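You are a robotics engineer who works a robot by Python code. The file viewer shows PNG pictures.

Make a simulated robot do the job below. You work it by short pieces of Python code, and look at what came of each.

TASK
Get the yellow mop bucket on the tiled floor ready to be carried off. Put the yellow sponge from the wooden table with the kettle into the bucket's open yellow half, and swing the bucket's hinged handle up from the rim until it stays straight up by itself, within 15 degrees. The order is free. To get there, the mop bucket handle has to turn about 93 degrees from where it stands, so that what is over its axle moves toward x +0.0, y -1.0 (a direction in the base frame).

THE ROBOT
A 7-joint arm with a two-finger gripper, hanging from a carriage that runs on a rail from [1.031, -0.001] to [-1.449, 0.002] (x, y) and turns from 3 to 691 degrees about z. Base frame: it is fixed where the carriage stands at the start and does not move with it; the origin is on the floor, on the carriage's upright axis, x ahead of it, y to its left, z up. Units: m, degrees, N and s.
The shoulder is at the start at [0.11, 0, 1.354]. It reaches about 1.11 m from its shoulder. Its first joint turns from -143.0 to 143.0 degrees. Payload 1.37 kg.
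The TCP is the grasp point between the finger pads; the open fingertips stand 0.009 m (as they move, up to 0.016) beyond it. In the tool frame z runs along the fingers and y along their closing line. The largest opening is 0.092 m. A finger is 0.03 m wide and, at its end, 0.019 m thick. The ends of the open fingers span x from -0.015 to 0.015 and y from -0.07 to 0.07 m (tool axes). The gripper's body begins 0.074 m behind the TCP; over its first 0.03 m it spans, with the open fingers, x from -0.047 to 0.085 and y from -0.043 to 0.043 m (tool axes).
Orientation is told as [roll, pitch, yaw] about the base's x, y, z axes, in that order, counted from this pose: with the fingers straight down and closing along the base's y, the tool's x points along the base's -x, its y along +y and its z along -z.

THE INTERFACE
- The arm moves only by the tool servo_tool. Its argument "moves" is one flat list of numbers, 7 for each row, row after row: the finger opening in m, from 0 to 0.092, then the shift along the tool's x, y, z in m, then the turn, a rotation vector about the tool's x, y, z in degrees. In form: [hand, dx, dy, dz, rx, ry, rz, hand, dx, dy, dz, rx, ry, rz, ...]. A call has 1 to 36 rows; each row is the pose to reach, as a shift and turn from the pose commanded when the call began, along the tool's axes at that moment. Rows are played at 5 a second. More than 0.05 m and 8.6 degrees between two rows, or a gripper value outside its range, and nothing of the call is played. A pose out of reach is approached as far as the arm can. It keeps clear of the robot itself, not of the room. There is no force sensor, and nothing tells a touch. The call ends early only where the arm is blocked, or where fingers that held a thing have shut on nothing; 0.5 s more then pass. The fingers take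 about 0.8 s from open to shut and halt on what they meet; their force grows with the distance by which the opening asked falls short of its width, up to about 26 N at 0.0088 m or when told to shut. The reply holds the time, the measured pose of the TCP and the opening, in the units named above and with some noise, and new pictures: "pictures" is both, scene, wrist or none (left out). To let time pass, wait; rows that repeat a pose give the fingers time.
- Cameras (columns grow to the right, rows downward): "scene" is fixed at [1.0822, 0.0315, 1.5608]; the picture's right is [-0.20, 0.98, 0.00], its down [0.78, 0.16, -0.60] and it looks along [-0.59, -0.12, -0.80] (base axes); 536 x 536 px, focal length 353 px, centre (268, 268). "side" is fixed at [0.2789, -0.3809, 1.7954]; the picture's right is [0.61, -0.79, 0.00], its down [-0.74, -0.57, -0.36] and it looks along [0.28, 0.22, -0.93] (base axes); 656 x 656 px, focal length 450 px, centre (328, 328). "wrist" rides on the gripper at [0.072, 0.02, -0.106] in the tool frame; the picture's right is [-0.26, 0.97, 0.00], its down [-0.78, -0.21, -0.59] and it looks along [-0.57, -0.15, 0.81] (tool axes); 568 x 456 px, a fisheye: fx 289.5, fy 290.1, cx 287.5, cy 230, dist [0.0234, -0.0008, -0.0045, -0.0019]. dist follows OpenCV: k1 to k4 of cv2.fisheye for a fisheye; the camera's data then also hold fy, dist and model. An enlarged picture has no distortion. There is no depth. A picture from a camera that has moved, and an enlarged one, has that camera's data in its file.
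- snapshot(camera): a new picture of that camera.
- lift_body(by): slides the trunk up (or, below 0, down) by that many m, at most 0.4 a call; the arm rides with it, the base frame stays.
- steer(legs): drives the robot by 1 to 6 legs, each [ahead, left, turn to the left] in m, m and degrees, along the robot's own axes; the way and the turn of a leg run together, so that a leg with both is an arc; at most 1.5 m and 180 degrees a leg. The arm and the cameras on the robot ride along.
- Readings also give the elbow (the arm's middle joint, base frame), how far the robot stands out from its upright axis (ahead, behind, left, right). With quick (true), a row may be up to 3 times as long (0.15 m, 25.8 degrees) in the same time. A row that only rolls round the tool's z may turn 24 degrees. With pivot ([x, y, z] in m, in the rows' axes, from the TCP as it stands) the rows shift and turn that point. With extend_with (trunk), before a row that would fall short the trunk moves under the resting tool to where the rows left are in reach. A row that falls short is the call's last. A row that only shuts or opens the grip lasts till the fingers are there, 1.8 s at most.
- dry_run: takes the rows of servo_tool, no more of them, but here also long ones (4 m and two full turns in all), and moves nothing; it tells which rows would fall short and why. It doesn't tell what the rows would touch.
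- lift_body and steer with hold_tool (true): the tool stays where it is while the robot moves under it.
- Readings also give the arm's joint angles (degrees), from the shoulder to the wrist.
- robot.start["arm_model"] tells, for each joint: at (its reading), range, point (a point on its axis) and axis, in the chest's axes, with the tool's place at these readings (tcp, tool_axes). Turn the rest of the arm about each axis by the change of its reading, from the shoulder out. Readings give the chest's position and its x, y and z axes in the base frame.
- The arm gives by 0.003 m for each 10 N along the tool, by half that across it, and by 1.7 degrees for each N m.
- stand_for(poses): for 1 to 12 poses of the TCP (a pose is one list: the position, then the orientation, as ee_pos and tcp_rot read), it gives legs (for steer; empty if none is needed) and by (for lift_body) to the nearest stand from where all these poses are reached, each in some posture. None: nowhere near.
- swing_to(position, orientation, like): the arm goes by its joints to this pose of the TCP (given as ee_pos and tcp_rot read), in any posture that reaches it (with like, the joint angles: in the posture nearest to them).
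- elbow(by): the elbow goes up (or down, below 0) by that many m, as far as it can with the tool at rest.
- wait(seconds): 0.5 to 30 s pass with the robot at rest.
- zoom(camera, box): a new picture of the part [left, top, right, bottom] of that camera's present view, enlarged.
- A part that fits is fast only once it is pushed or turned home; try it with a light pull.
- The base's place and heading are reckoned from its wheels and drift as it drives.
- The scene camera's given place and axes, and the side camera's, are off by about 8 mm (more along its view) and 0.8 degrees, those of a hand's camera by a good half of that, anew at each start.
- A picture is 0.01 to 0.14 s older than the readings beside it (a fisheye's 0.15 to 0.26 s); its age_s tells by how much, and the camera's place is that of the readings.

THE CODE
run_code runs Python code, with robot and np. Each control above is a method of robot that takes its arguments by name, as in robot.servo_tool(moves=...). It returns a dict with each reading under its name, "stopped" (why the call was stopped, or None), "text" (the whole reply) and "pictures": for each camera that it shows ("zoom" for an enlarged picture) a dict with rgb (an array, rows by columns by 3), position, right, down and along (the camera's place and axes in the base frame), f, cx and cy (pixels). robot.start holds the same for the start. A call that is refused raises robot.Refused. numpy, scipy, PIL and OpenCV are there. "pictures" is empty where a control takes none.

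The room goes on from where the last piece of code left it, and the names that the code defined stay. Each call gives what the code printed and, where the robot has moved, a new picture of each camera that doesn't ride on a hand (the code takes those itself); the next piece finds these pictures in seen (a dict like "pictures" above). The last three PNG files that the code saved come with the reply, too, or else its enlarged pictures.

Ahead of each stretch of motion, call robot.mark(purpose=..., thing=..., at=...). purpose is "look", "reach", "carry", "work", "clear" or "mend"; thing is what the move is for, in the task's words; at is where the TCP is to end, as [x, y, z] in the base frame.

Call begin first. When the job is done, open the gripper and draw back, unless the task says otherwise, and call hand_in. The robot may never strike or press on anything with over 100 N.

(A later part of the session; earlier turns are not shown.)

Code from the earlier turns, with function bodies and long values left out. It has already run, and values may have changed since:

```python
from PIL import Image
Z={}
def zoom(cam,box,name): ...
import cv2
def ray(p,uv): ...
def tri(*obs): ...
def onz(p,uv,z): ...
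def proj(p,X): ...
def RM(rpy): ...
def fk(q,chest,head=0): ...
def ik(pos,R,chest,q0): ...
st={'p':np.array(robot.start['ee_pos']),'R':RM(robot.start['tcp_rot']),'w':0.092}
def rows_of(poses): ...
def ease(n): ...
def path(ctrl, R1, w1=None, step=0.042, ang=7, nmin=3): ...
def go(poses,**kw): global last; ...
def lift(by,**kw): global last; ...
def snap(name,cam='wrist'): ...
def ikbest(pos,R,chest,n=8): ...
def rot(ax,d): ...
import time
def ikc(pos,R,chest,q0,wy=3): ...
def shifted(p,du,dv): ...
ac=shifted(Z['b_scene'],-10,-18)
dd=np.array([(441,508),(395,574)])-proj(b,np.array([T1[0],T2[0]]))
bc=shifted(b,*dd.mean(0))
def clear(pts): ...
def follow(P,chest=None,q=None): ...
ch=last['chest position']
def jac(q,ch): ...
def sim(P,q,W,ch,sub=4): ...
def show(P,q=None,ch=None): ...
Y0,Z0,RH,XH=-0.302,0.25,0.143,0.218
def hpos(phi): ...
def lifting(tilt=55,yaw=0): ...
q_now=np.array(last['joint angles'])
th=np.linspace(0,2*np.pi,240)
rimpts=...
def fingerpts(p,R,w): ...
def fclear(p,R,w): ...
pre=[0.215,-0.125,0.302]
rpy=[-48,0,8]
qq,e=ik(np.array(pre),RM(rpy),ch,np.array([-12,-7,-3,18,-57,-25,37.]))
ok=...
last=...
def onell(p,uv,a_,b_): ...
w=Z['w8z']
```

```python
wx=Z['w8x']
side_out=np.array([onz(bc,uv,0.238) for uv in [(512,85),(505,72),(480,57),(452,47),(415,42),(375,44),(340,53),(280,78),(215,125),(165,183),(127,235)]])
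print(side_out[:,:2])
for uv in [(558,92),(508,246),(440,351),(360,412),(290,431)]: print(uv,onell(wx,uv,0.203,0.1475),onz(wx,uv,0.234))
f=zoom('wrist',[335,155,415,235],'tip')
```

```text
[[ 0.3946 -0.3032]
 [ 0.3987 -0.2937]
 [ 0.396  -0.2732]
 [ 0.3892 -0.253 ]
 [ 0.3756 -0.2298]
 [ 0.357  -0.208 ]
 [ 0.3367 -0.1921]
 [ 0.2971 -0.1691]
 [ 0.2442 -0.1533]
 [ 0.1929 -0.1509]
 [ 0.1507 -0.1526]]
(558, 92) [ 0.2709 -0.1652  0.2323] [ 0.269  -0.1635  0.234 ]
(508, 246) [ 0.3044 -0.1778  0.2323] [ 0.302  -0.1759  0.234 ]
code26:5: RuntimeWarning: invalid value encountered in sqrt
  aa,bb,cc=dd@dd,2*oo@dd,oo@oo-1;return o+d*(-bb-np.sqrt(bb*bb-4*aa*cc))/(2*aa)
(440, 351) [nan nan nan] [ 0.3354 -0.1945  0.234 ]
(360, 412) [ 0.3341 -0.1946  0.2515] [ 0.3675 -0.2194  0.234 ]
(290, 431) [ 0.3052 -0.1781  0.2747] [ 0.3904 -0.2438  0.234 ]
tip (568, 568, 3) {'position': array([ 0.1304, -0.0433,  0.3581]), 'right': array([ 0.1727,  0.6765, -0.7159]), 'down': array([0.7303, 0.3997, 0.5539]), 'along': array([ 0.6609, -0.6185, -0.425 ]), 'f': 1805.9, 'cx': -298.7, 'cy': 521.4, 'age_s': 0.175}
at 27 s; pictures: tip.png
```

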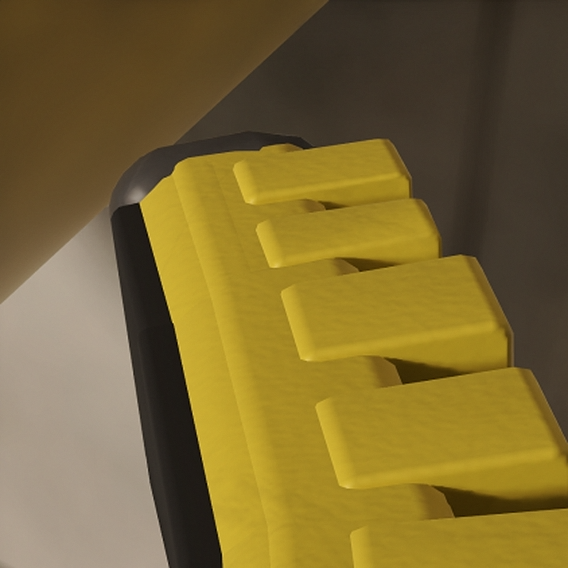

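```python
def intool(p,uv,xt,r=None):
    r=last if r is None else r
    R=RM(r['tcp_rot']);o,d=ray(p,uv);o=R.T@(o-np.array(r['ee_pos']));d=R.T@d;return o+d*(xt-o[0])/d[0]
print('cam',RM(last['tcp_rot']).T@(f['position']-np.array(last['ee_pos'])))
for xt in (0.015,0.013):
    print(xt,np.array([intool(f,uv,xt) for uv in [(168,568),(148,460),(127,330),(110,210),(122,175),(150,150),(240,131),(305,140),(388,140)]]))
print('other finger',np.array([intool(Z['w8z'],uv,0.014) for uv in [(108,487),(95,480),(70,490),(48,500)]]),intool(Z['w8z'],(139,545),-0.014))
P=path([[0.217,-0.135,0.272],[0.217,-0.160,0.256]],RM([-56,0,0]),0.058,step=0.02,ang=4)
show(P);print(robot.dry_run(moves=rows_of(P))['text'])
```

```text
cam [ 0.0718  0.0196 -0.1071]
0.015 [[ 0.015   0.0274 -0.0386]
 [ 0.015   0.0282 -0.0297]
 [ 0.015   0.0295 -0.0169]
 [ 0.015   0.0312 -0.0025]
 [ 0.015   0.0327  0.0017]
 [ 0.015   0.0351  0.0043]
 [ 0.015   0.0409  0.0039]
 [ 0.015   0.0442  0.0006]
 [ 0.015   0.0486 -0.002 ]]
0.013 [[ 0.013   0.0277 -0.0362]
 [ 0.013   0.0285 -0.027 ]
 [ 0.013   0.0299 -0.0138]
 [ 0.013   0.0316  0.0012]
 [ 0.013   0.0332  0.0056]
 [ 0.013   0.0356  0.0082]
 [ 0.013   0.0416  0.0078]
 [ 0.013   0.0451  0.0044]
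 [ 0.013   0.0497  0.0017]]
other finger [[ 0.014  -0.0295 -0.0003]
 [ 0.014  -0.0347  0.0055]
 [ 0.014  -0.0417  0.0031]
 [ 0.014  -0.0475  0.0004]] [-0.014  -0.0331  0.009 ]
0.063 [ 0.216 -0.129  0.292] [-17.  -7.  -6.  17. -64. -25.  42.] 0.0 [0.11  0.106 0.172]
0.061 [ 0.216 -0.138  0.276] [-16.  -5.  -5.  14. -64. -25.  49.] 0.0 [0.105 0.099 0.168]
0.059 [ 0.217 -0.151  0.263] [-15.  -3.  -4.  11. -65. -25.  56.] 0.0 [0.104 0.091 0.164]
0.058 [ 0.217 -0.16   0.256] [-15.  -2.  -3.   9. -65. -24.  61.] 0.0 [0.104 0.088 0.161]
every row is in reach
at 27 s; pictures: scene, side
```

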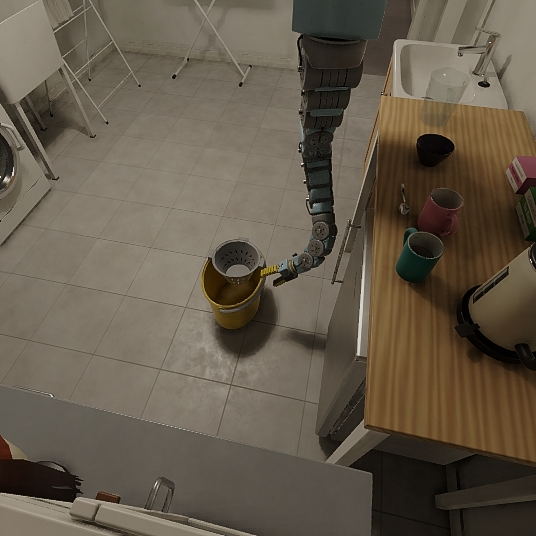

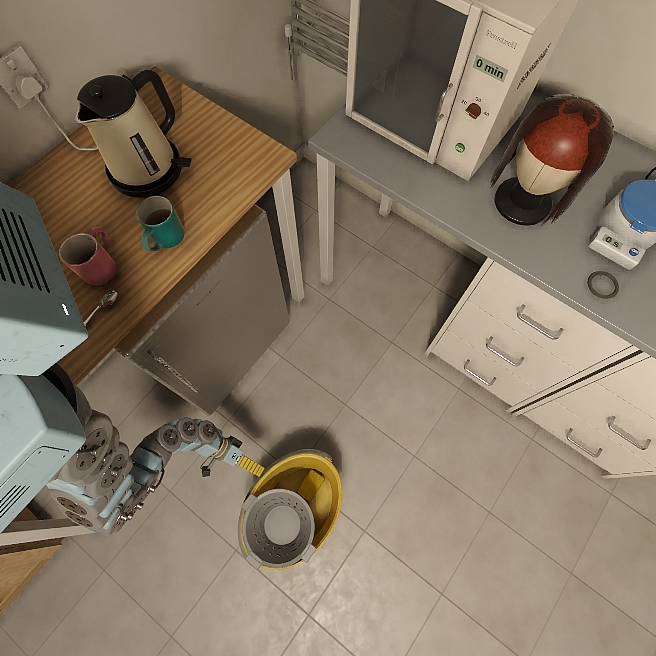

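```python
H=np.array([0.218,-0.171,0.249])
robot.mark(purpose='reach',thing='mop bucket handle',at=list(H))
P=path([[0.217,-0.127,0.278],[0.218,-0.140,0.268],H],RM([-56,0,0]),0.060,step=0.018,ang=4)
show(P);d=robot.dry_run(moves=rows_of(P))['text'];print(d)
if 'every row' in d:
    r=go(P);print(clear(fk(r['joint angles'],r['chest position'])[2]))
    zoom('wrist',[180,90,400,290],'w9z');zoom('scene',[225,240,305,320],'b7_scene');zoom('side',[225,440,360,580],'b7_side')
```

```text
0.064 [ 0.216 -0.126  0.294] [-17.  -7.  -6.  18. -64. -25.  41.] 0.0 [0.111 0.107 0.172]
0.063 [ 0.217 -0.131  0.282] [-17.  -6.  -5.  16. -64. -25.  45.] 0.0 [0.107 0.103 0.17 ]
0.062 [ 0.217 -0.141  0.27 ] [-16.  -5.  -5.  14. -64. -24.  50.] 0.0 [0.106 0.098 0.167]
0.061 [ 0.218 -0.153  0.26 ] [-15.  -3.  -4.  11. -64. -24.  55.] 0.0 [0.109 0.095 0.166]
0.06 [ 0.218 -0.164  0.253] [-15.  -2.  -3.   9. -64. -24.  60.] 0.0 [0.111 0.094 0.164]
0.06 [ 0.218 -0.171  0.249] [-15.  -1.  -3.   8. -65. -23.  64.] 0.0 [0.11  0.094 0.162]
every row is in reach
time_s: 29.2
ee_pos: [0.2172, -0.1718, 0.2505]
tcp_rot: [-56.2, 0.1, -0.1]
width: 0.0597
joint angles: [-14.9, -1.1, -2.6, 7.6, -64.3, -23.5, 63.4]
elbow: [0.1289, 0.0334, 0.6003]
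joints allow a turn about the tool's z of: [110.0, -230.0]
trunk travel left (down, up): [-0.216, 0.365]
robot x, y, heading: [0.0018, -0.001, -0.0]
stands out: [0.331, 0.14, 0.121, 0.209]
chest position: [0.0004, 0.0001, 1.1392]
chest axes: [[1.0, 0.0, 0.0], [0.0, 1.0, 0.0], [0.0, 0.0, 1.0]]
[0.11  0.094 0.162]
w9z (568, 568, 3) {'position': array([ 0.1461, -0.0724,  0.2913]), 'right': array([ 0.2603,  0.5366, -0.8027]), 'down': array([0.781 , 0.3719, 0.5018]), 'along': array([ 0.5678, -0.7574, -0.3223]), 'f': 658.1, 'cx': 276.8, 'cy': 392.1, 'age_s': 0.184}
b7_scene (536, 536, 3) {'position': array([1.0822, 0.0315, 1.5608]), 'right': array([-0.2029,  0.9792,  0.    ]), 'down': array([ 0.7808,  0.1618, -0.6035]), 'along': array([-0.5909, -0.1224, -0.7974]), 'f': 2364.4, 'cx': 288.1, 'cy': 187.6, 'age_s': 0.111}
b7_side (656, 656, 3) {'position': array([ 0.2789, -0.3809,  1.7954]), 'right': array([ 0.6116, -0.7912,  0.    ]), 'down': array([-0.7391, -0.5713, -0.357 ]), 'along': array([ 0.2824,  0.2183, -0.9341]), 'f': 2108.7, 'cx': 494.3, 'cy': -524.8, 'age_s': 0.052}
at 29 s; pictures: scene, side, w9z.png, b7_scene.png, b7_side.png
```

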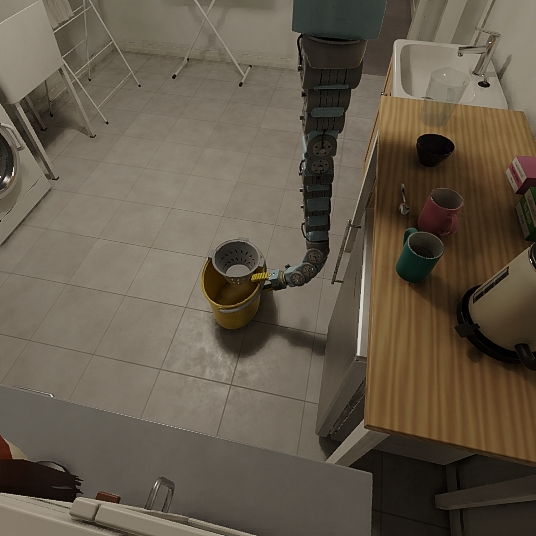

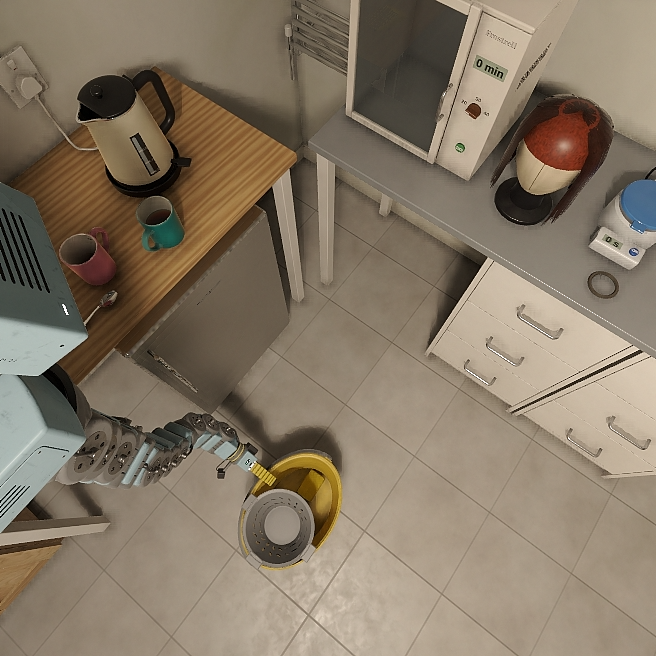

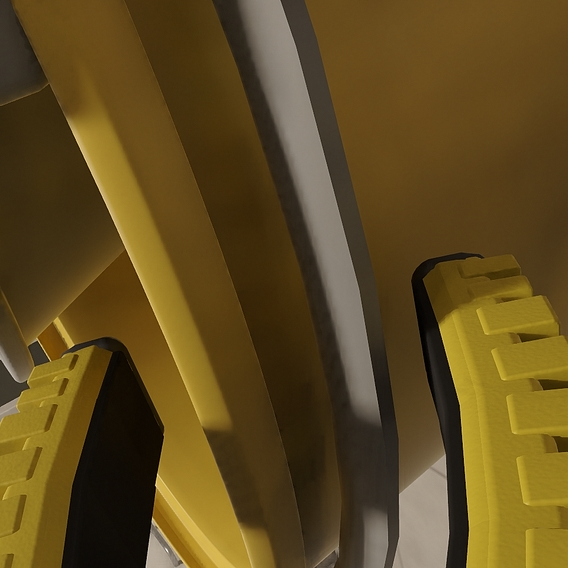

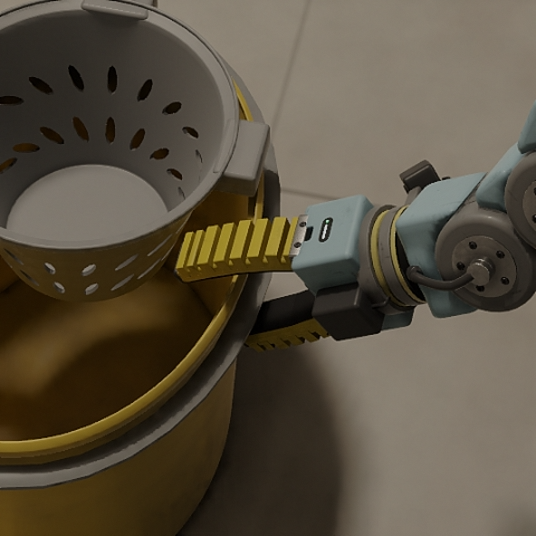

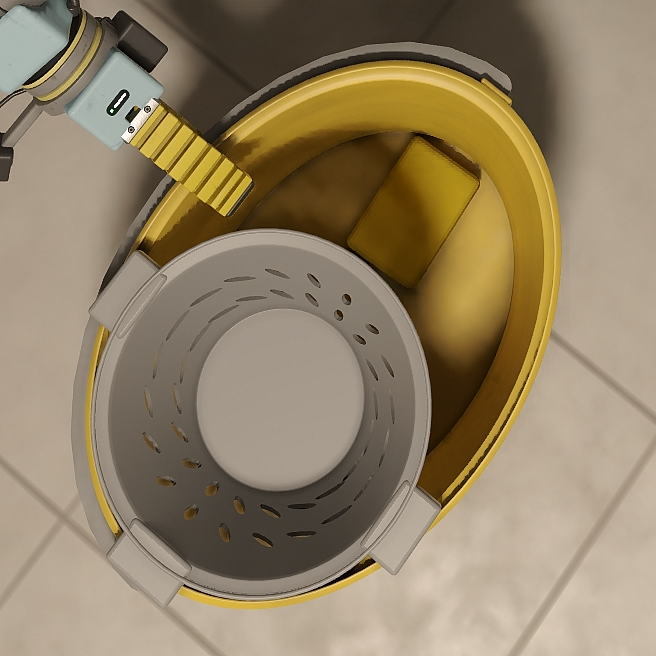

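```python
w9=Z['w9z']
def onx(p,uv,x):
    o,d=ray(p,uv);return o+d*(x-o[0])/d[0]
print('handle low',np.array([onell(w9,uv,0.2,0.1475) for uv in [(318,45),(370,255),(398,440)]]))
print('lip low',np.array([onell(w9,uv,0.187,0.1365) for uv in [(160,90),(225,260),(280,440)]]))
print('vertex',tri((w9,(370,257)),(Z['w8y'],(349,366)),(Z['w7z'],(288,213))))
print('lower tip',np.array([onx(w9,uv,0.2035) for uv in [(440,420),(426,365),(412,278),(418,266),(432,257),(466,252)]]))
print('upper tip',np.array([onx(w9,uv,0.2035) for uv in [(126,349),(108,337),(75,346),(36,364)]]))
b7=shifted(Z['b7_side'],*dd.mean(0))
print('side: upper tip',onz(b7,(231,216),0.277),onz(b7,(256,187),0.277),'rim outer',onz(b7,(180,183),0.258),onz(b7,(222,136),0.258),'handle outer',onz(b7,(166,182),0.235),onz(b7,(212,128),0.235))
```

```text
handle low [[ 0.1618 -0.1565  0.233 ]
 [ 0.1939 -0.1545  0.2328]
 [ 0.2371 -0.1578  0.2327]]
lip low [[ 0.1613 -0.1677  0.2531]
 [ 0.1877 -0.1656  0.2529]
 [ 0.228  -0.1676  0.2534]]
vertex (array([ 0.1954, -0.1545,  0.2326]), [0.001, 0.0009, 0.0001])
lower tip [[ 0.2035 -0.1249  0.2482]
 [ 0.2035 -0.1352  0.2406]
 [ 0.2035 -0.1565  0.2235]
 [ 0.2035 -0.1588  0.2198]
 [ 0.2035 -0.159   0.2161]
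 [ 0.2035 -0.1546  0.2118]]
upper tip [[ 0.2035 -0.186   0.2698]
 [ 0.2035 -0.1944  0.2704]
 [ 0.2035 -0.198   0.2766]
 [ 0.2035 -0.1991  0.2848]]
side: upper tip [ 0.2064 -0.2063  0.277 ] [ 0.2312 -0.2077  0.277 ] rim outer [ 0.2004 -0.1621  0.258 ] [ 0.242  -0.1649  0.258 ] handle outer [ 0.1937 -0.1506  0.235 ] [ 0.2412 -0.1525  0.235 ]
at 29 s; pictures: none, as the robot has not moved
```

```python
Z0=0.242
robot.mark(purpose='work',thing='mop bucket handle',at=[0.218,-0.302,0.383])
R=RM([-56,0,0])
P=[(0.06,np.array([0.218,y,z]),R) for y,z in [(-0.171,0.256),(-0.1705,0.266),(-0.170,0.278),(-0.170,0.290),(-0.171,0.299),(-0.1745,0.305)]]
show(P);r=go(P)
zoom('wrist',[220,90,440,290],'w10z');zoom('scene',[185,230,285,335],'b8_scene');zoom('side',[225,440,360,580],'b8_side')
```

```text
0.06 [ 0.218 -0.171  0.256] [-15.  -2.  -3.   9. -64. -24.  60.] 0.0 [0.113 0.095 0.165]
0.06 [ 0.218 -0.17   0.266] [-14.  -3.  -3.  11. -64. -25.  56.] 0.0 [0.114 0.096 0.167]
0.06 [ 0.218 -0.17   0.278] [-14.  -4.  -3.  13. -63. -25.  52.] 0.0 [0.115 0.097 0.169]
0.06 [ 0.218 -0.17   0.29 ] [-15.  -5.  -3.  14. -63. -26.  49.] 0.0 [0.116 0.098 0.171]
0.06 [ 0.218 -0.171  0.299] [-15.  -6.  -4.  15. -63. -26.  47.] 0.0 [0.117 0.1   0.173]
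0.06 [ 0.218 -0.174  0.305] [-15.  -6.  -3.  16. -62. -26.  45.] 0.0 [0.121 0.102 0.175]
time_s: 30.8
ee_pos: [0.2175, -0.1736, 0.3042]
tcp_rot: [-55.9, 0.2, -0.1]
width: 0.0599
joint angles: [-14.8, -6.1, -3.5, 16.4, -61.7, -26.5, 44.7]
elbow: [0.0668, 0.0217, 0.6188]
joints allow a turn about the tool's z of: [130.0, -270.0]
trunk travel left (down, up): [-0.216, 0.365]
robot x, y, heading: [0.0018, -0.001, -0.0]
stands out: [0.331, 0.14, 0.121, 0.212]
chest position: [-0.0004, 0.0014, 1.1395]
chest axes: [[1.0, 0.0001, 0.0], [-0.0001, 1.0, 0.0005], [0.0, -0.0005, 1.0]]
w10z (568, 568, 3) {'position': array([ 0.1463, -0.0746,  0.3491]), 'right': array([ 0.2621,  0.5422, -0.7983]), 'down': array([0.782 , 0.3655, 0.5049]), 'along': array([ 0.5656, -0.7566, -0.3282]), 'f': 641.1, 'cx': 164.2, 'cy': 394.9, 'age_s': 0.182}
b8_scene (536, 536, 3) {'position': array([1.0822, 0.0315, 1.5608]), 'right': array([-0.2029,  0.9792,  0.    ]), 'down': array([ 0.7808,  0.1618, -0.6035]), 'along': array([-0.5909, -0.1224, -0.7974]), 'f': 1801.5, 'cx': 436.5, 'cy': 194.0, 'age_s': 0.109}
b8_side (656, 656, 3) {'position': array([ 0.2789, -0.3809,  1.7954]), 'right': array([ 0.6116, -0.7912,  0.    ]), 'down': array([-0.7391, -0.5713, -0.357 ]), 'along': array([ 0.2824,  0.2183, -0.9341]), 'f': 2108.7, 'cx': 494.3, 'cy': -524.8, 'age_s': 0.051}
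at 31 s; pictures: scene, side, w10z.png, b8_scene.png, b8_side.png
```

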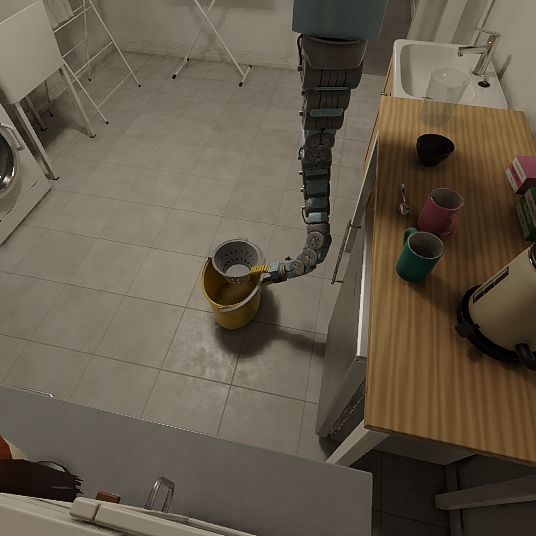

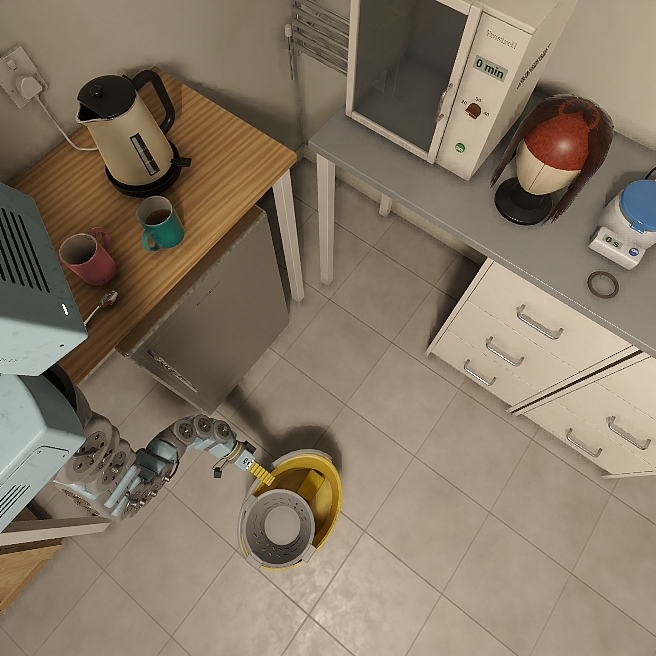

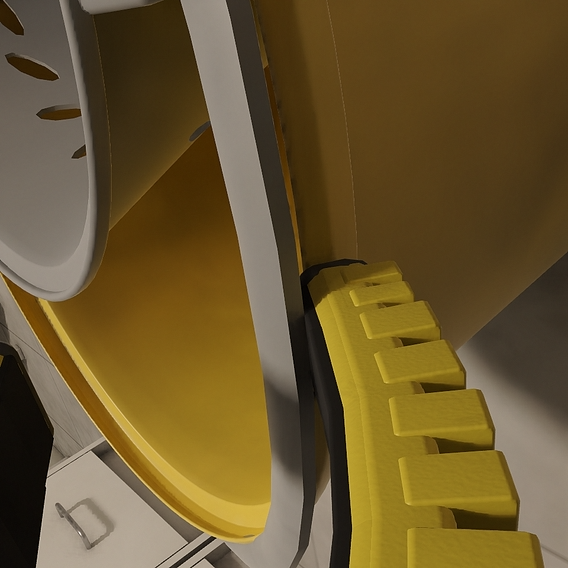

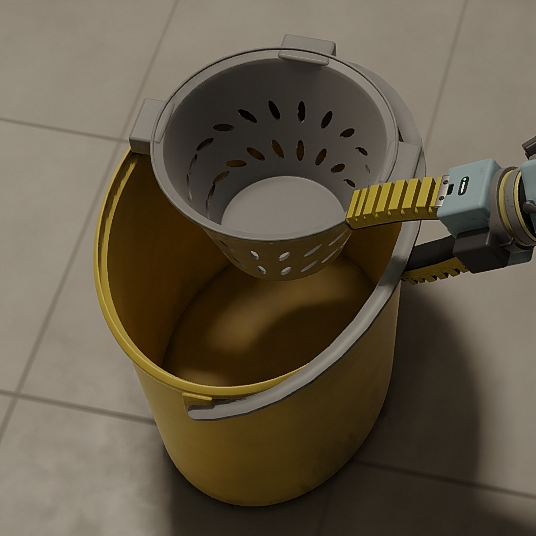

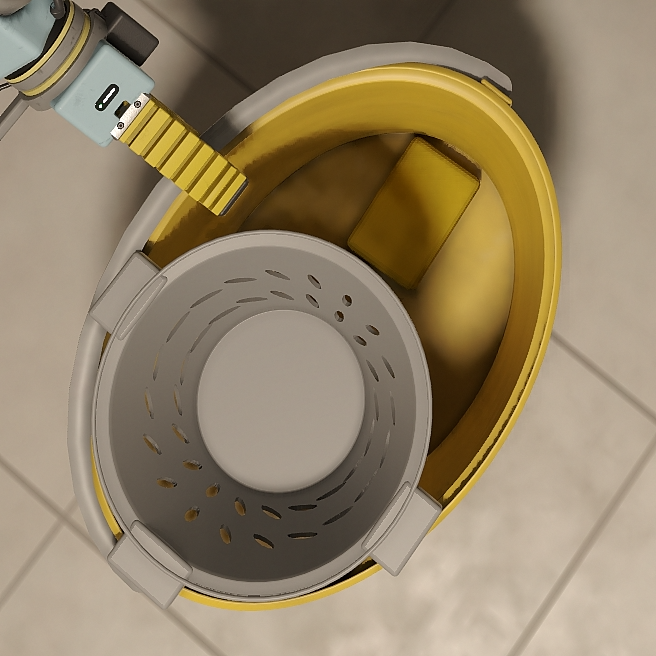

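```python
Y0=-0.3025;RE=0.1468
def edge(phi): return np.array([XH,Y0+RE*np.cos(np.radians(phi)),Z0+RE*np.sin(np.radians(phi))])
print('edge now',onx(Z['w10z'],(300,262),0.195),np.degrees(np.arctan2(onx(Z['w10z'],(300,262),0.195)[2]+0.002-Z0,onx(Z['w10z'],(300,262),0.195)[1]-Y0)))
P=[]
for phi,ro,w,ze in [(20,-56,0.056,-0.002),(25,-55,0.046,-0.005),(30,-54,0.036,-0.007),(35,-52,0.027,-0.007),(40,-49,0.02,-0.007),(42,-48,0.02,-0.007)]:
    R=RM([ro,0,0]);P.append((w,edge(phi)-R@[0,w/2-0.003,ze],R))
show(P);r=go(P)
zoom('wrist',[180,90,400,290],'w11z');zoom('scene',[185,230,285,335],'b9_scene');zoom('side',[225,440,360,580],'b9_side')
```

```text
edge now [ 0.195  -0.1507  0.2852] 16.59563304395288
0.056 [ 0.218 -0.18   0.312] [-15.  -6.  -3.  17. -61. -27.  43.] 0.0 [0.126 0.107 0.177]
0.046 [ 0.218 -0.185  0.318] [-14.  -7.  -3.  18. -60. -26.  41.] 0.0 [0.133 0.113 0.18 ]
0.036 [ 0.218 -0.19   0.323] [-13.  -8.  -2.  19. -58. -26.  38.] 0.0 [0.14  0.119 0.183]
0.027 [ 0.218 -0.194  0.33 ] [-12.  -8.  -2.  20. -55. -26.  34.] 0.0 [0.15  0.127 0.185]
0.02 [ 0.218 -0.2    0.337] [-10.  -9.  -0.  22. -50. -26.  29.] 0.0 [0.163 0.139 0.186]
0.02 [ 0.218 -0.203  0.341] [ -9. -10.   0.  23. -48. -26.  27.] 0.0 [0.169 0.144 0.186]
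time_s: 32.5
ee_pos: [0.2189, -0.2015, 0.3393]
tcp_rot: [-48.1, 0.0, 0.0]
width: 0.0208
joint angles: [-9.8, -9.7, -0.1, 22.6, -48.9, -26.0, 27.6]
elbow: [0.0312, -0.0103, 0.6417]
joints allow a turn about the tool's z of: [160.0, -290.0]
trunk travel left (down, up): [-0.216, 0.365]
robot x, y, heading: [0.0018, -0.001, -0.0]
stands out: [0.331, 0.14, 0.1, 0.23]
chest position: [-0.0005, 0.001, 1.1395]
chest axes: [[1.0, 0.0, -0.0001], [0.0, 1.0, 0.0001], [0.0001, -0.0001, 1.0]]
w11z (568, 568, 3) {'position': array([ 0.1466, -0.1113,  0.3967]), 'right': array([ 0.2591,  0.6455, -0.7184]), 'down': array([0.7799, 0.299 , 0.5499]), 'along': array([ 0.5698, -0.7028, -0.426 ]), 'f': 658.1, 'cx': 276.8, 'cy': 392.1, 'age_s': 0.164}
b9_scene (536, 536, 3) {'position': array([1.0822, 0.0315, 1.5608]), 'right': array([-0.2029,  0.9792,  0.    ]), 'down': array([ 0.7808,  0.1618, -0.6035]), 'along': array([-0.5909, -0.1224, -0.7974]), 'f': 1801.5, 'cx': 436.5, 'cy': 194.0, 'age_s': 0.091}
b9_side (656, 656, 3) {'position': array([ 0.2789, -0.3809,  1.7954]), 'right': array([ 0.6116, -0.7912,  0.    ]), 'down': array([-0.7391, -0.5713, -0.357 ]), 'along': array([ 0.2824,  0.2183, -0.9341]), 'f': 2108.7, 'cx': 494.3, 'cy': -524.8, 'age_s': 0.099}
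at 32 s; pictures: scene, side, w11z.png, b9_scene.png, b9_side.png
```

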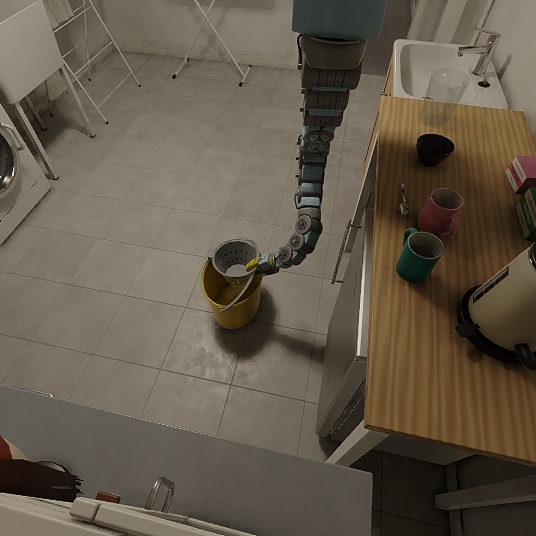

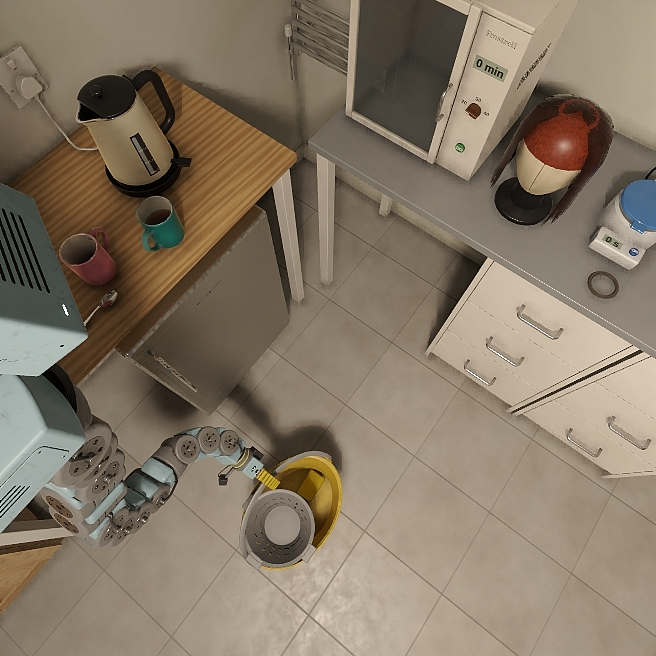

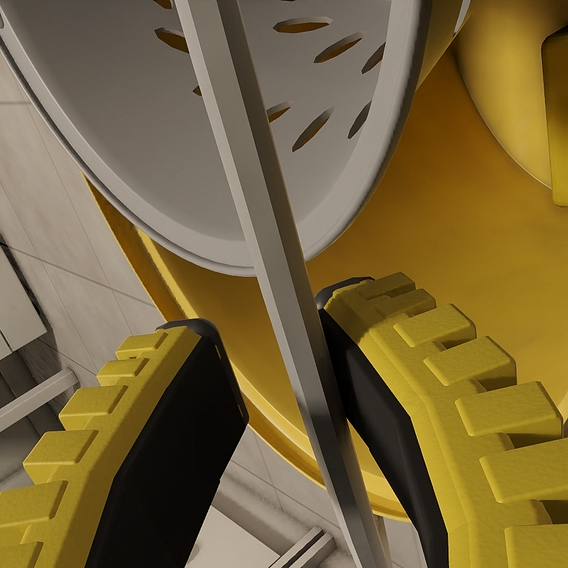

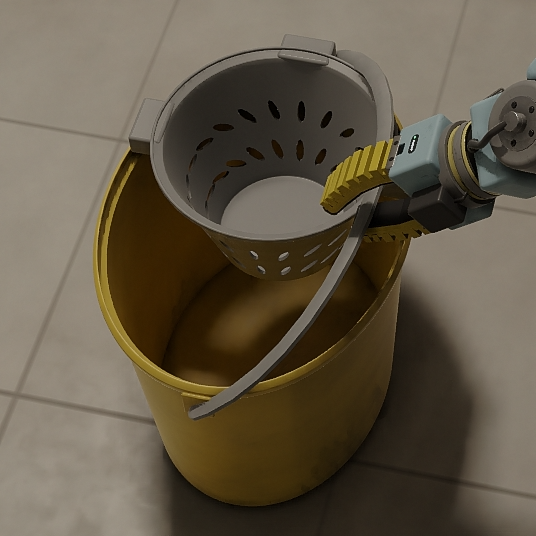

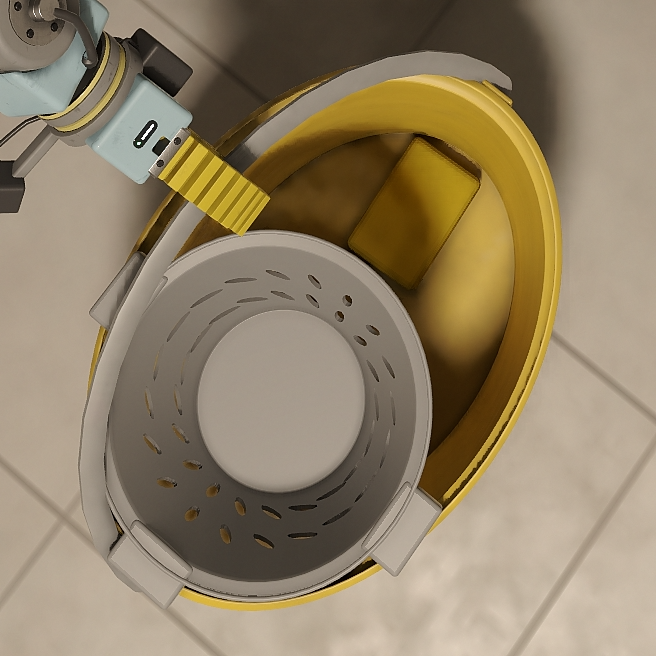

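```python
def curve(phi,y0=None,z0=None,a_=0.203,b_=0.1475,cx=0.195):
    y0=Y0 if y0 is None else y0;z0=Z0 if z0 is None else z0
    t=np.linspace(0,np.pi,400);r_=b_*np.sin(t)
    return np.c_[cx+a_*np.cos(t),y0+r_*np.cos(np.radians(phi)),z0+r_*np.sin(np.radians(phi))]
w11=Z['w11z']
# apex: wrist ray along outer face vs. side outline (side corrected by the first outline)
b9=shifted(Z['b9_side'],*dd.mean(0))
pts=np.array([onx(w11,uv,0.195) for uv in [(284,250),(287,262),(290,275)]]);print(pts)
print(np.array([onz(b9,uv,0.343) for uv in [(187,203),(160,241),(140,272)]])+[0,-0.0039,0])
for phi in (42,43,44): print(phi,curve(phi)[200])
def overlay(p,Cs,name):
    im=np.ascontiguousarray(p['rgb']).copy()
    for c,col in Cs:
        for u in proj(p,c)[::3]:
            if np.abs(u).max()<2000: cv2.circle(im,(int(round(u[0])),int(round(u[1]))),1,col,-1)
    Image.fromarray(im).save(name+'.png')
overlay(w11,[(curve(43),(255,0,0))],'o1');overlay(shifted(Z['b9_scene'],-10,-18),[(curve(43),(255,0,0))],'o2')
P=[]
for e in ease(10):
    phi=42+48*e;w=np.interp(phi,[42,52],[0.02,0.013]);R=RM([phi-90,0,0]);P.append((w,edge(phi)-R@[0,w/2-0.0035,-0.007],R))
show(P+[(0.05,edge(90)+[0,0,z],RM([0,0,0])) for z in (0.02,0.05,0.08)]);print(robot.dry_run(moves=rows_of(P))['text'])
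```

```text
[[ 0.195  -0.2023  0.3305]
 [ 0.195  -0.198   0.3337]
 [ 0.195  -0.1937  0.337 ]]
[[ 0.1981 -0.1898  0.343 ]
 [ 0.1696 -0.1912  0.343 ]
 [ 0.1475 -0.1934  0.343 ]]
42 [ 0.1942 -0.1929  0.3407]
43 [ 0.1942 -0.1946  0.3426]
44 [ 0.1942 -0.1964  0.3445]
0.018 [ 0.218 -0.207  0.344] [ -8. -10.   1.  24. -44. -26.  24.] 0.0 [0.18  0.154 0.185]
0.015 [ 0.218 -0.213  0.35 ] [ -4. -11.   4.  25. -35. -26.  19.] 0.0 [0.199 0.171 0.183]
0.013 [ 0.218 -0.222  0.357] [  1. -11.   8.  26. -23. -25.  14.] 0.0 [0.225 0.195 0.177]
0.013 [ 0.218 -0.235  0.364] [ 10. -12.  14.  27.  -7. -25.   9.] 0.0 [0.257 0.227 0.168]
0.013 [ 0.218 -0.248  0.371] [ 18. -11.  20.  28.   9. -24.   3.] 0.0 [0.281 0.262 0.158]
0.013 [ 0.218 -0.263  0.376] [ 25. -10.  25.  27.  25. -24.  -4.] 0.0 [0.271 0.299 0.154]
0.013 [ 0.218 -0.277  0.379] [ 28.  -9.  28.  26.  39. -23. -12.] 0.0 [0.263 0.319 0.155]
0.013 [ 0.218 -0.289  0.381] [ 29.  -7.  29.  25.  49. -23. -20.] 0.0 [0.257 0.311 0.157]
0.013 [ 0.218 -0.299  0.382] [ 30.  -6.  29.  23.  55. -24. -26.] 0.0 [0.253 0.304 0.16 ]
0.013 [ 0.218 -0.306  0.382] [ 30.  -5.  29.  22.  58. -24. -31.] 0.0 [0.25  0.299 0.163]
0.05 [ 0.218 -0.302  0.409] [ 35.  -6.  31.  24.  61. -26. -29.] 0.0 [0.248 0.3   0.16 ]
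0.05 [ 0.218 -0.302  0.439] [ 41.  -5.  34.  26.  65. -27. -27.] 0.0 [0.244 0.298 0.158]
0.05 [ 0.218 -0.302  0.469] [ 47.  -5.  36.  28.  68. -28. -26.] 0.001 [0.241 0.294 0.158]
every row is in reach
at 32 s; pictures: scene, side, o1.png, o2.png
```

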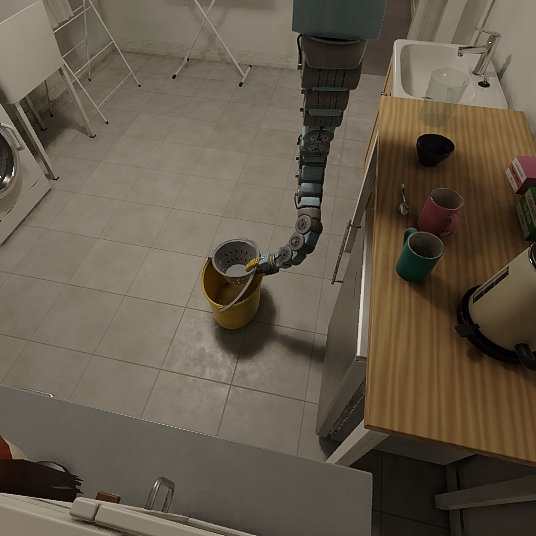

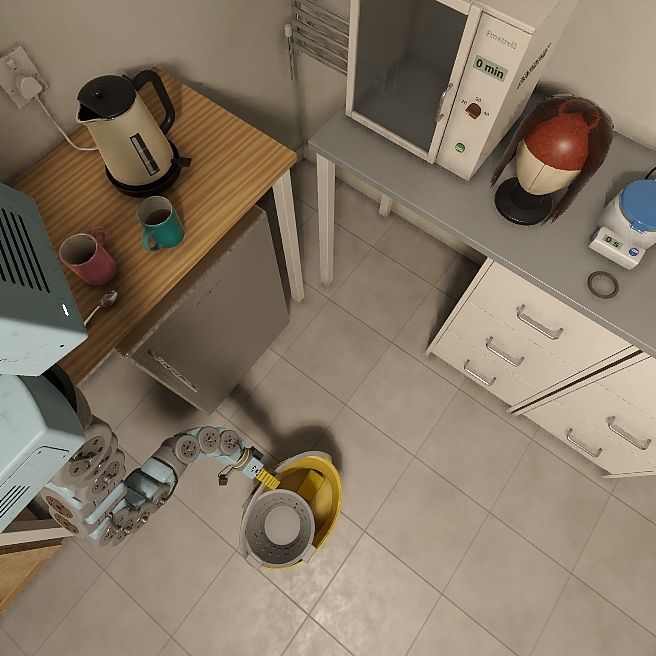

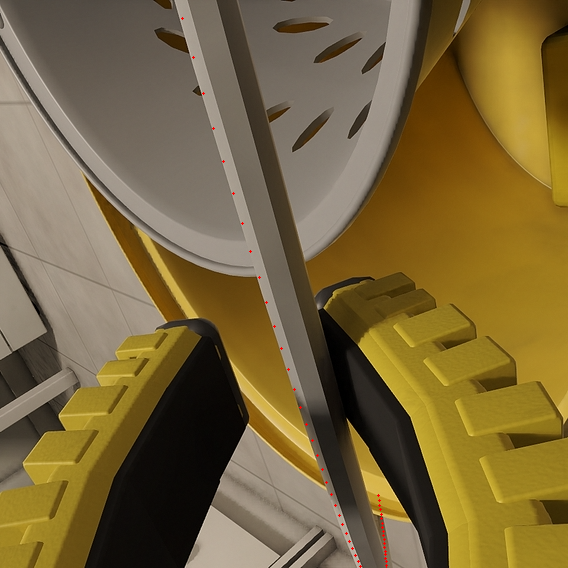

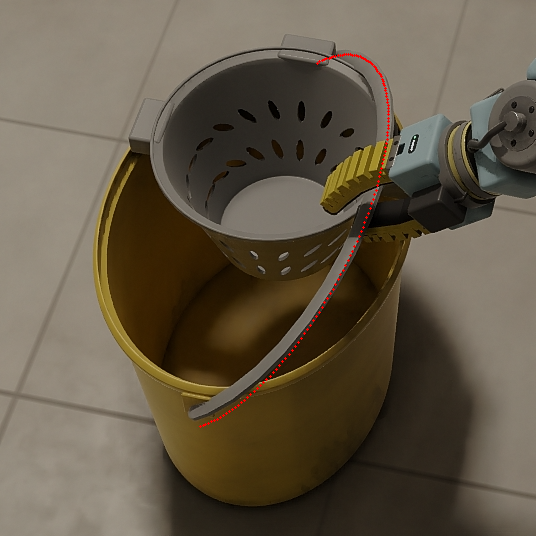

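```python
robot.mark(purpose='work',thing='mop bucket handle',at=[float(x) for x in P[-1][1]])
r=go(P)
snap('w12');zoom('scene',[180,215,290,335],'b10_scene');zoom('side',[225,440,360,580],'b10_side')
```

```text
time_s: 34.9
ee_pos: [0.2201, -0.3048, 0.383]
tcp_rot: [-0.1, -0.4, 0.2]
width: 0.0144
joint angles: [31.0, -5.5, 29.0, 22.6, 58.0, -24.5, -30.8]
elbow: [0.0408, -0.2047, 0.7363]
joints allow a turn about the tool's z of: [290.0, -150.0]
trunk travel left (down, up): [-0.216, 0.365]
robot x, y, heading: [0.0018, -0.001, -0.0]
stands out: [0.331, 0.14, 0.109, 0.369]
chest position: [-0.0006, 0.001, 1.1395]
chest axes: [[1.0, 0.0, -0.0002], [0.0, 1.0, 0.0001], [0.0002, -0.0001, 1.0]]
b10_scene (536, 536, 3) {'position': array([1.0822, 0.0315, 1.5608]), 'right': array([-0.2029,  0.9792,  0.    ]), 'down': array([ 0.7808,  0.1618, -0.6035]), 'along': array([-0.5909, -0.1224, -0.7974]), 'f': 1576.3, 'cx': 415.4, 'cy': 236.7, 'age_s': 0.089}
b10_side (656, 656, 3) {'position': array([ 0.2789, -0.3809,  1.7954]), 'right': array([ 0.6116, -0.7912,  0.    ]), 'down': array([-0.7391, -0.5713, -0.357 ]), 'along': array([ 0.2824,  0.2183, -0.9341]), 'f': 2108.7, 'cx': 494.3, 'cy': -524.8, 'age_s': 0.097}
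at 35 s; pictures: scene, side, w12.png, b10_scene.png, b10_side.png
```

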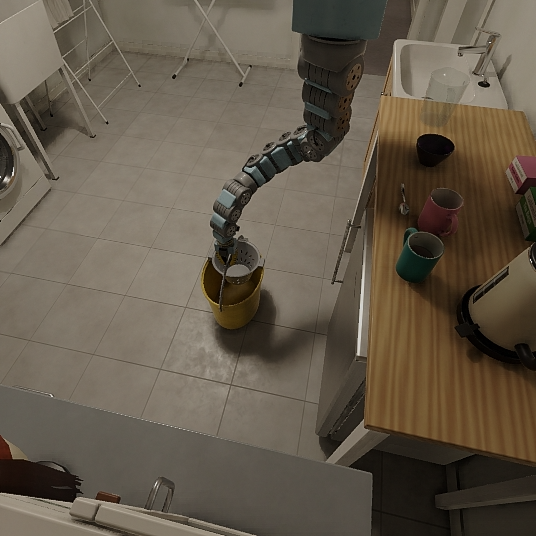

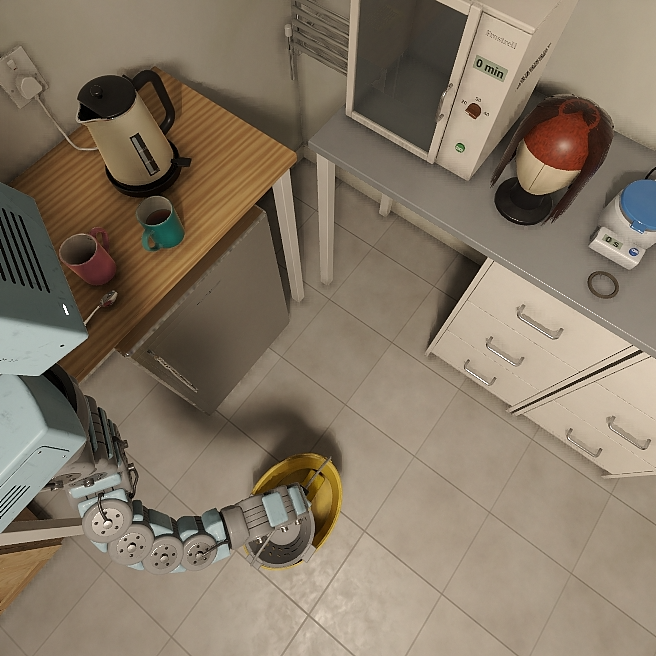

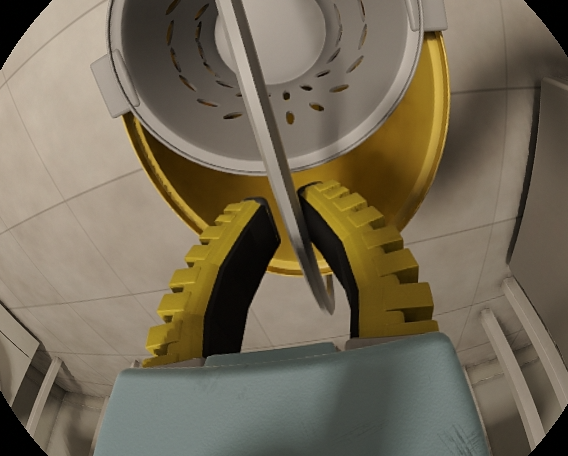

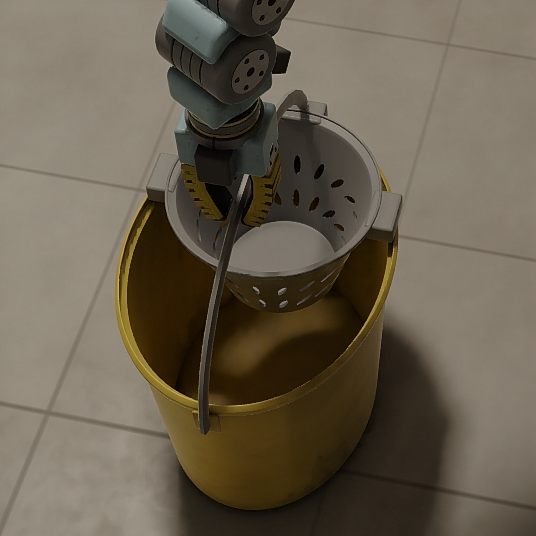

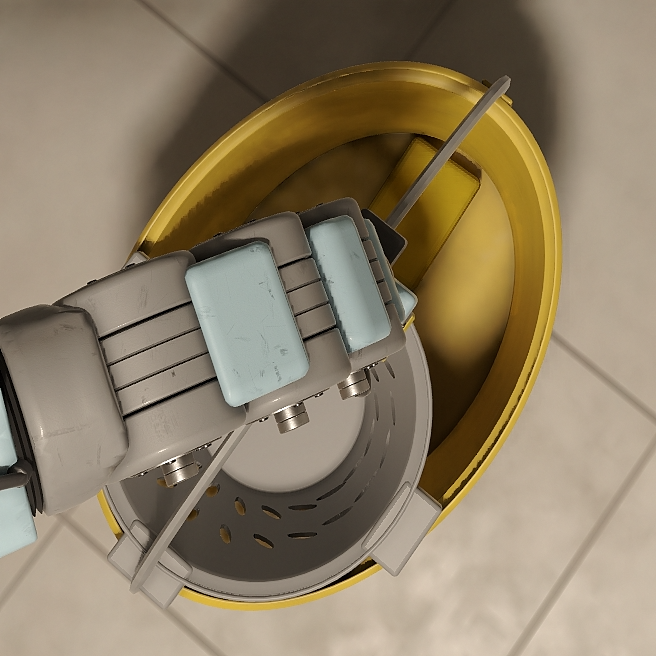

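```python
p0=st['p'].copy();R=RM([0,0,0])
P=[(0.03,p0+[0,0.001,0.001],R),(0.048,p0+[0,0.002,0.007],R),(0.066,p0+[0,0.003,0.022],R),(0.082,p0+[0,0.003,0.044],R),(0.09,p0+[0,0.003,0.064],R),(0.09,p0+[0,0.003,0.075],R)]
d=robot.dry_run(moves=rows_of(P))['text'];print(d)
if 'every row' in d:
    robot.mark(purpose='clear',thing='mop bucket handle',at=[float(x) for x in P[-1][1]])
    r=go(P)
    snap('w13');zoom('scene',[180,215,290,335],'b11_scene');zoom('side',[225,440,360,580],'b11_side')
```

```text
every row is in reach
time_s: 36.5
ee_pos: [0.2168, -0.3023, 0.4555]
tcp_rot: [0.0, -0.1, 0.2]
width: 0.0899
joint angles: [52.1, -4.0, 29.5, 28.5, 56.9, -30.3, -31.8]
elbow: [0.0274, -0.1842, 0.7586]
joints allow a turn about the tool's z of: [280.0, -140.0]
trunk travel left (down, up): [-0.216, 0.365]
robot x, y, heading: [0.0018, -0.001, -0.0]
stands out: [0.331, 0.14, 0.11, 0.371]
chest position: [-0.0005, 0.001, 1.1399]
chest axes: [[1.0, 0.0, -0.0001], [0.0, 1.0, 0.0001], [0.0001, -0.0001, 1.0]]
b11_scene (536, 536, 3) {'position': array([1.0822, 0.0315, 1.5608]), 'right': array([-0.2029,  0.9792,  0.    ]), 'down': array([ 0.7808,  0.1618, -0.6035]), 'along': array([-0.5909, -0.1224, -0.7974]), 'f': 1576.3, 'cx': 415.4, 'cy': 236.7, 'age_s': 0.087}
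b11_side (656, 656, 3) {'position': array([ 0.2789, -0.3809,  1.7954]), 'right': array([ 0.6116, -0.7912,  0.    ]), 'down': array([-0.7391, -0.5713, -0.357 ]), 'along': array([ 0.2824,  0.2183, -0.9341]), 'f': 2108.7, 'cx': 494.3, 'cy': -524.8, 'age_s': 0.096}
at 36 s; pictures: scene, side, w13.png, b11_scene.png, b11_side.png
```

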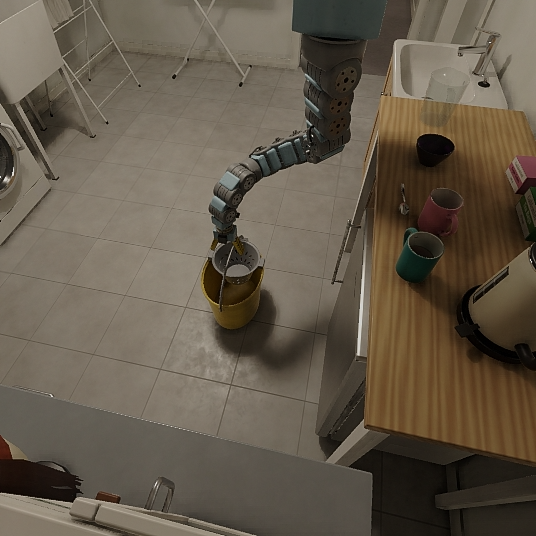

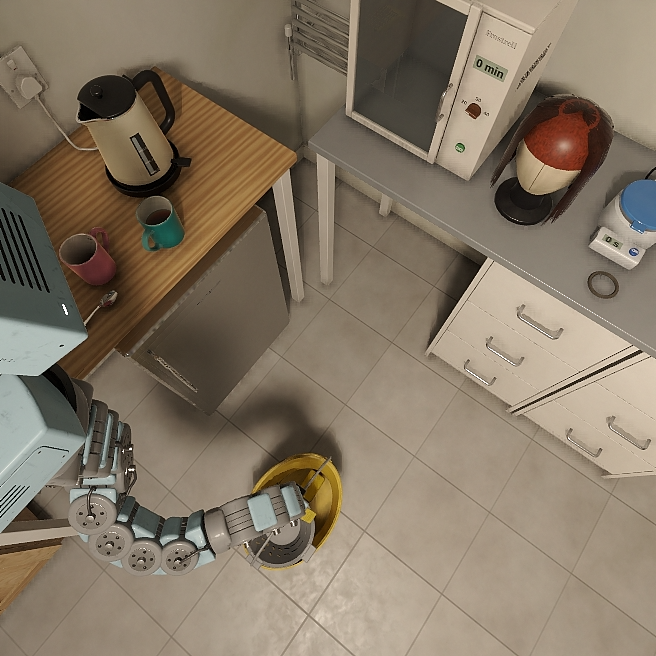

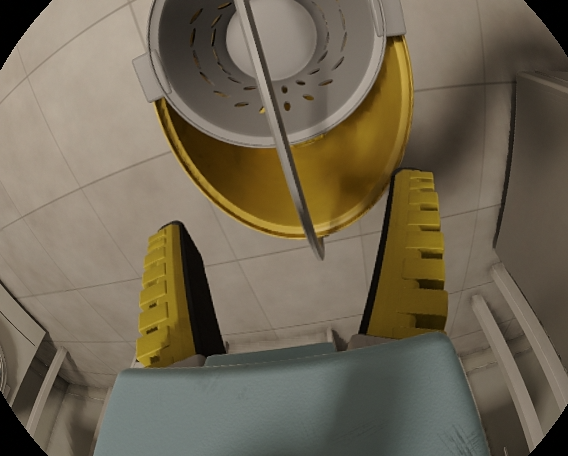

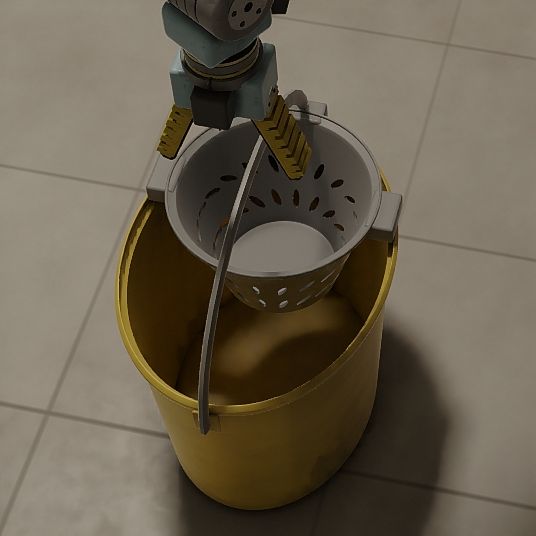

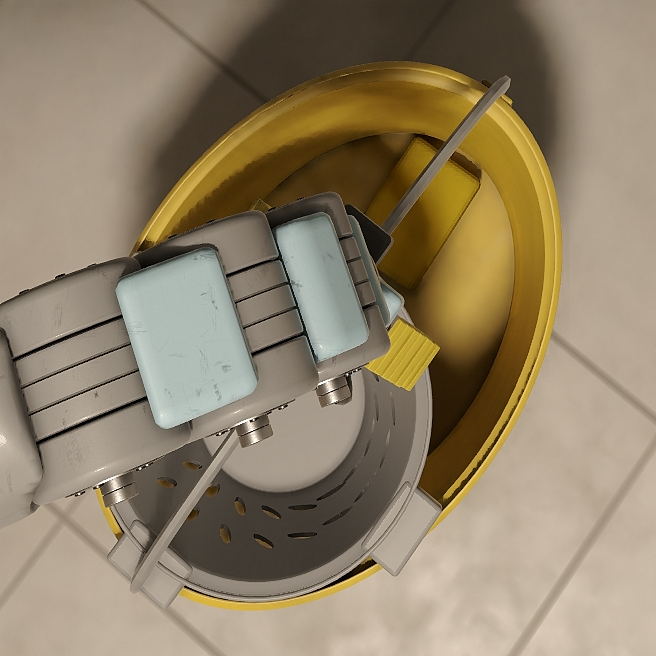

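```python
robot.mark(purpose='clear',thing='mop bucket handle',at=[0.217,-0.302,0.586])
lift(0.13)
s1=zoom('scene',[180,215,290,335],'b12_scene');t1=robot.snapshot(camera='scene')['text']
time.sleep(3.5)
s2=zoom('scene',[180,215,290,335],'b13_scene');print(t1,robot.snapshot(camera='scene')['text'])
def hx(p,v=300):
    row=p['rgb'][v-3:v+4,200:235].astype(float).mean(0);g=np.clip(row[:,2]/(row[:,0]+5)-0.45,0,None);return round(200+(g*np.arange(35)).sum()/g.sum(),2)
print([hx(Z[k],320) for k in ('b10_scene','b11_scene','b12_scene','b13_scene')])
w=snap('w14')
print('apex y',onz(Z['w13'],(262,75),0.389))
overlay(w,[(curve(90),(0,255,0)),(curve(75),(255,0,0)),(curve(105),(255,0,0))],'o3')
overlay(shifted(s2,-9,-16),[(curve(75),(255,0,0)),(curve(105),(255,0,0))],'o4')
zoom('side',[225,440,360,580],'b13_side')
```

```text
time_s: 38.5
ee_pos: [0.218, -0.3025, 0.5871]
tcp_rot: [0.0, -0.1, 0.2]
width: 0.0899
joint angles: [52.2, -4.0, 29.4, 28.5, 56.8, -30.3, -31.9]
elbow: [0.0259, -0.1849, 0.8904]
trunk travel left (down, up): [-0.346, 0.235]
robot x, y, heading: [0.0018, -0.001, -0.0]
stands out: [0.331, 0.14, 0.109, 0.372]
chest position: [0.0003, 0.0003, 1.2685]
chest axes: [[1.0, 0.0, 0.0], [0.0, 1.0, 0.0], [0.0, 0.0, 1.0]]
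b12_scene (536, 536, 3) {'position': array([1.0822, 0.0315, 1.5608]), 'right': array([-0.2029,  0.9792,  0.    ]), 'down': array([ 0.7808,  0.1618, -0.6035]), 'along': array([-0.5909, -0.1224, -0.7974]), 'f': 1576.3, 'cx': 415.4, 'cy': 236.7, 'age_s': 0.109}
b13_scene (536, 536, 3) {'position': array([1.0822, 0.0315, 1.5608]), 'right': array([-0.2029,  0.9792,  0.    ]), 'down': array([ 0.7808,  0.1618, -0.6035]), 'along': array([-0.5909, -0.1224, -0.7974]), 'f': 1576.3, 'cx': 415.4, 'cy': 236.7, 'age_s': 0.109}
taken taken
[np.float64(209.68), np.float64(209.73), np.float64(209.8), np.float64(209.79)]
apex y [ 0.1573 -0.3024  0.389 ]
b13_side (656, 656, 3) {'position': array([ 0.2789, -0.3809,  1.7954]), 'right': array([ 0.6116, -0.7912,  0.    ]), 'down': array([-0.7391, -0.5713, -0.357 ]), 'along': array([ 0.2824,  0.2183, -0.9341]), 'f': 2108.7, 'cx': 494.3, 'cy': -524.8, 'age_s': 0.05}
at 39 s; pictures: scene, side, o3.png, o4.png, b13_side.png
```

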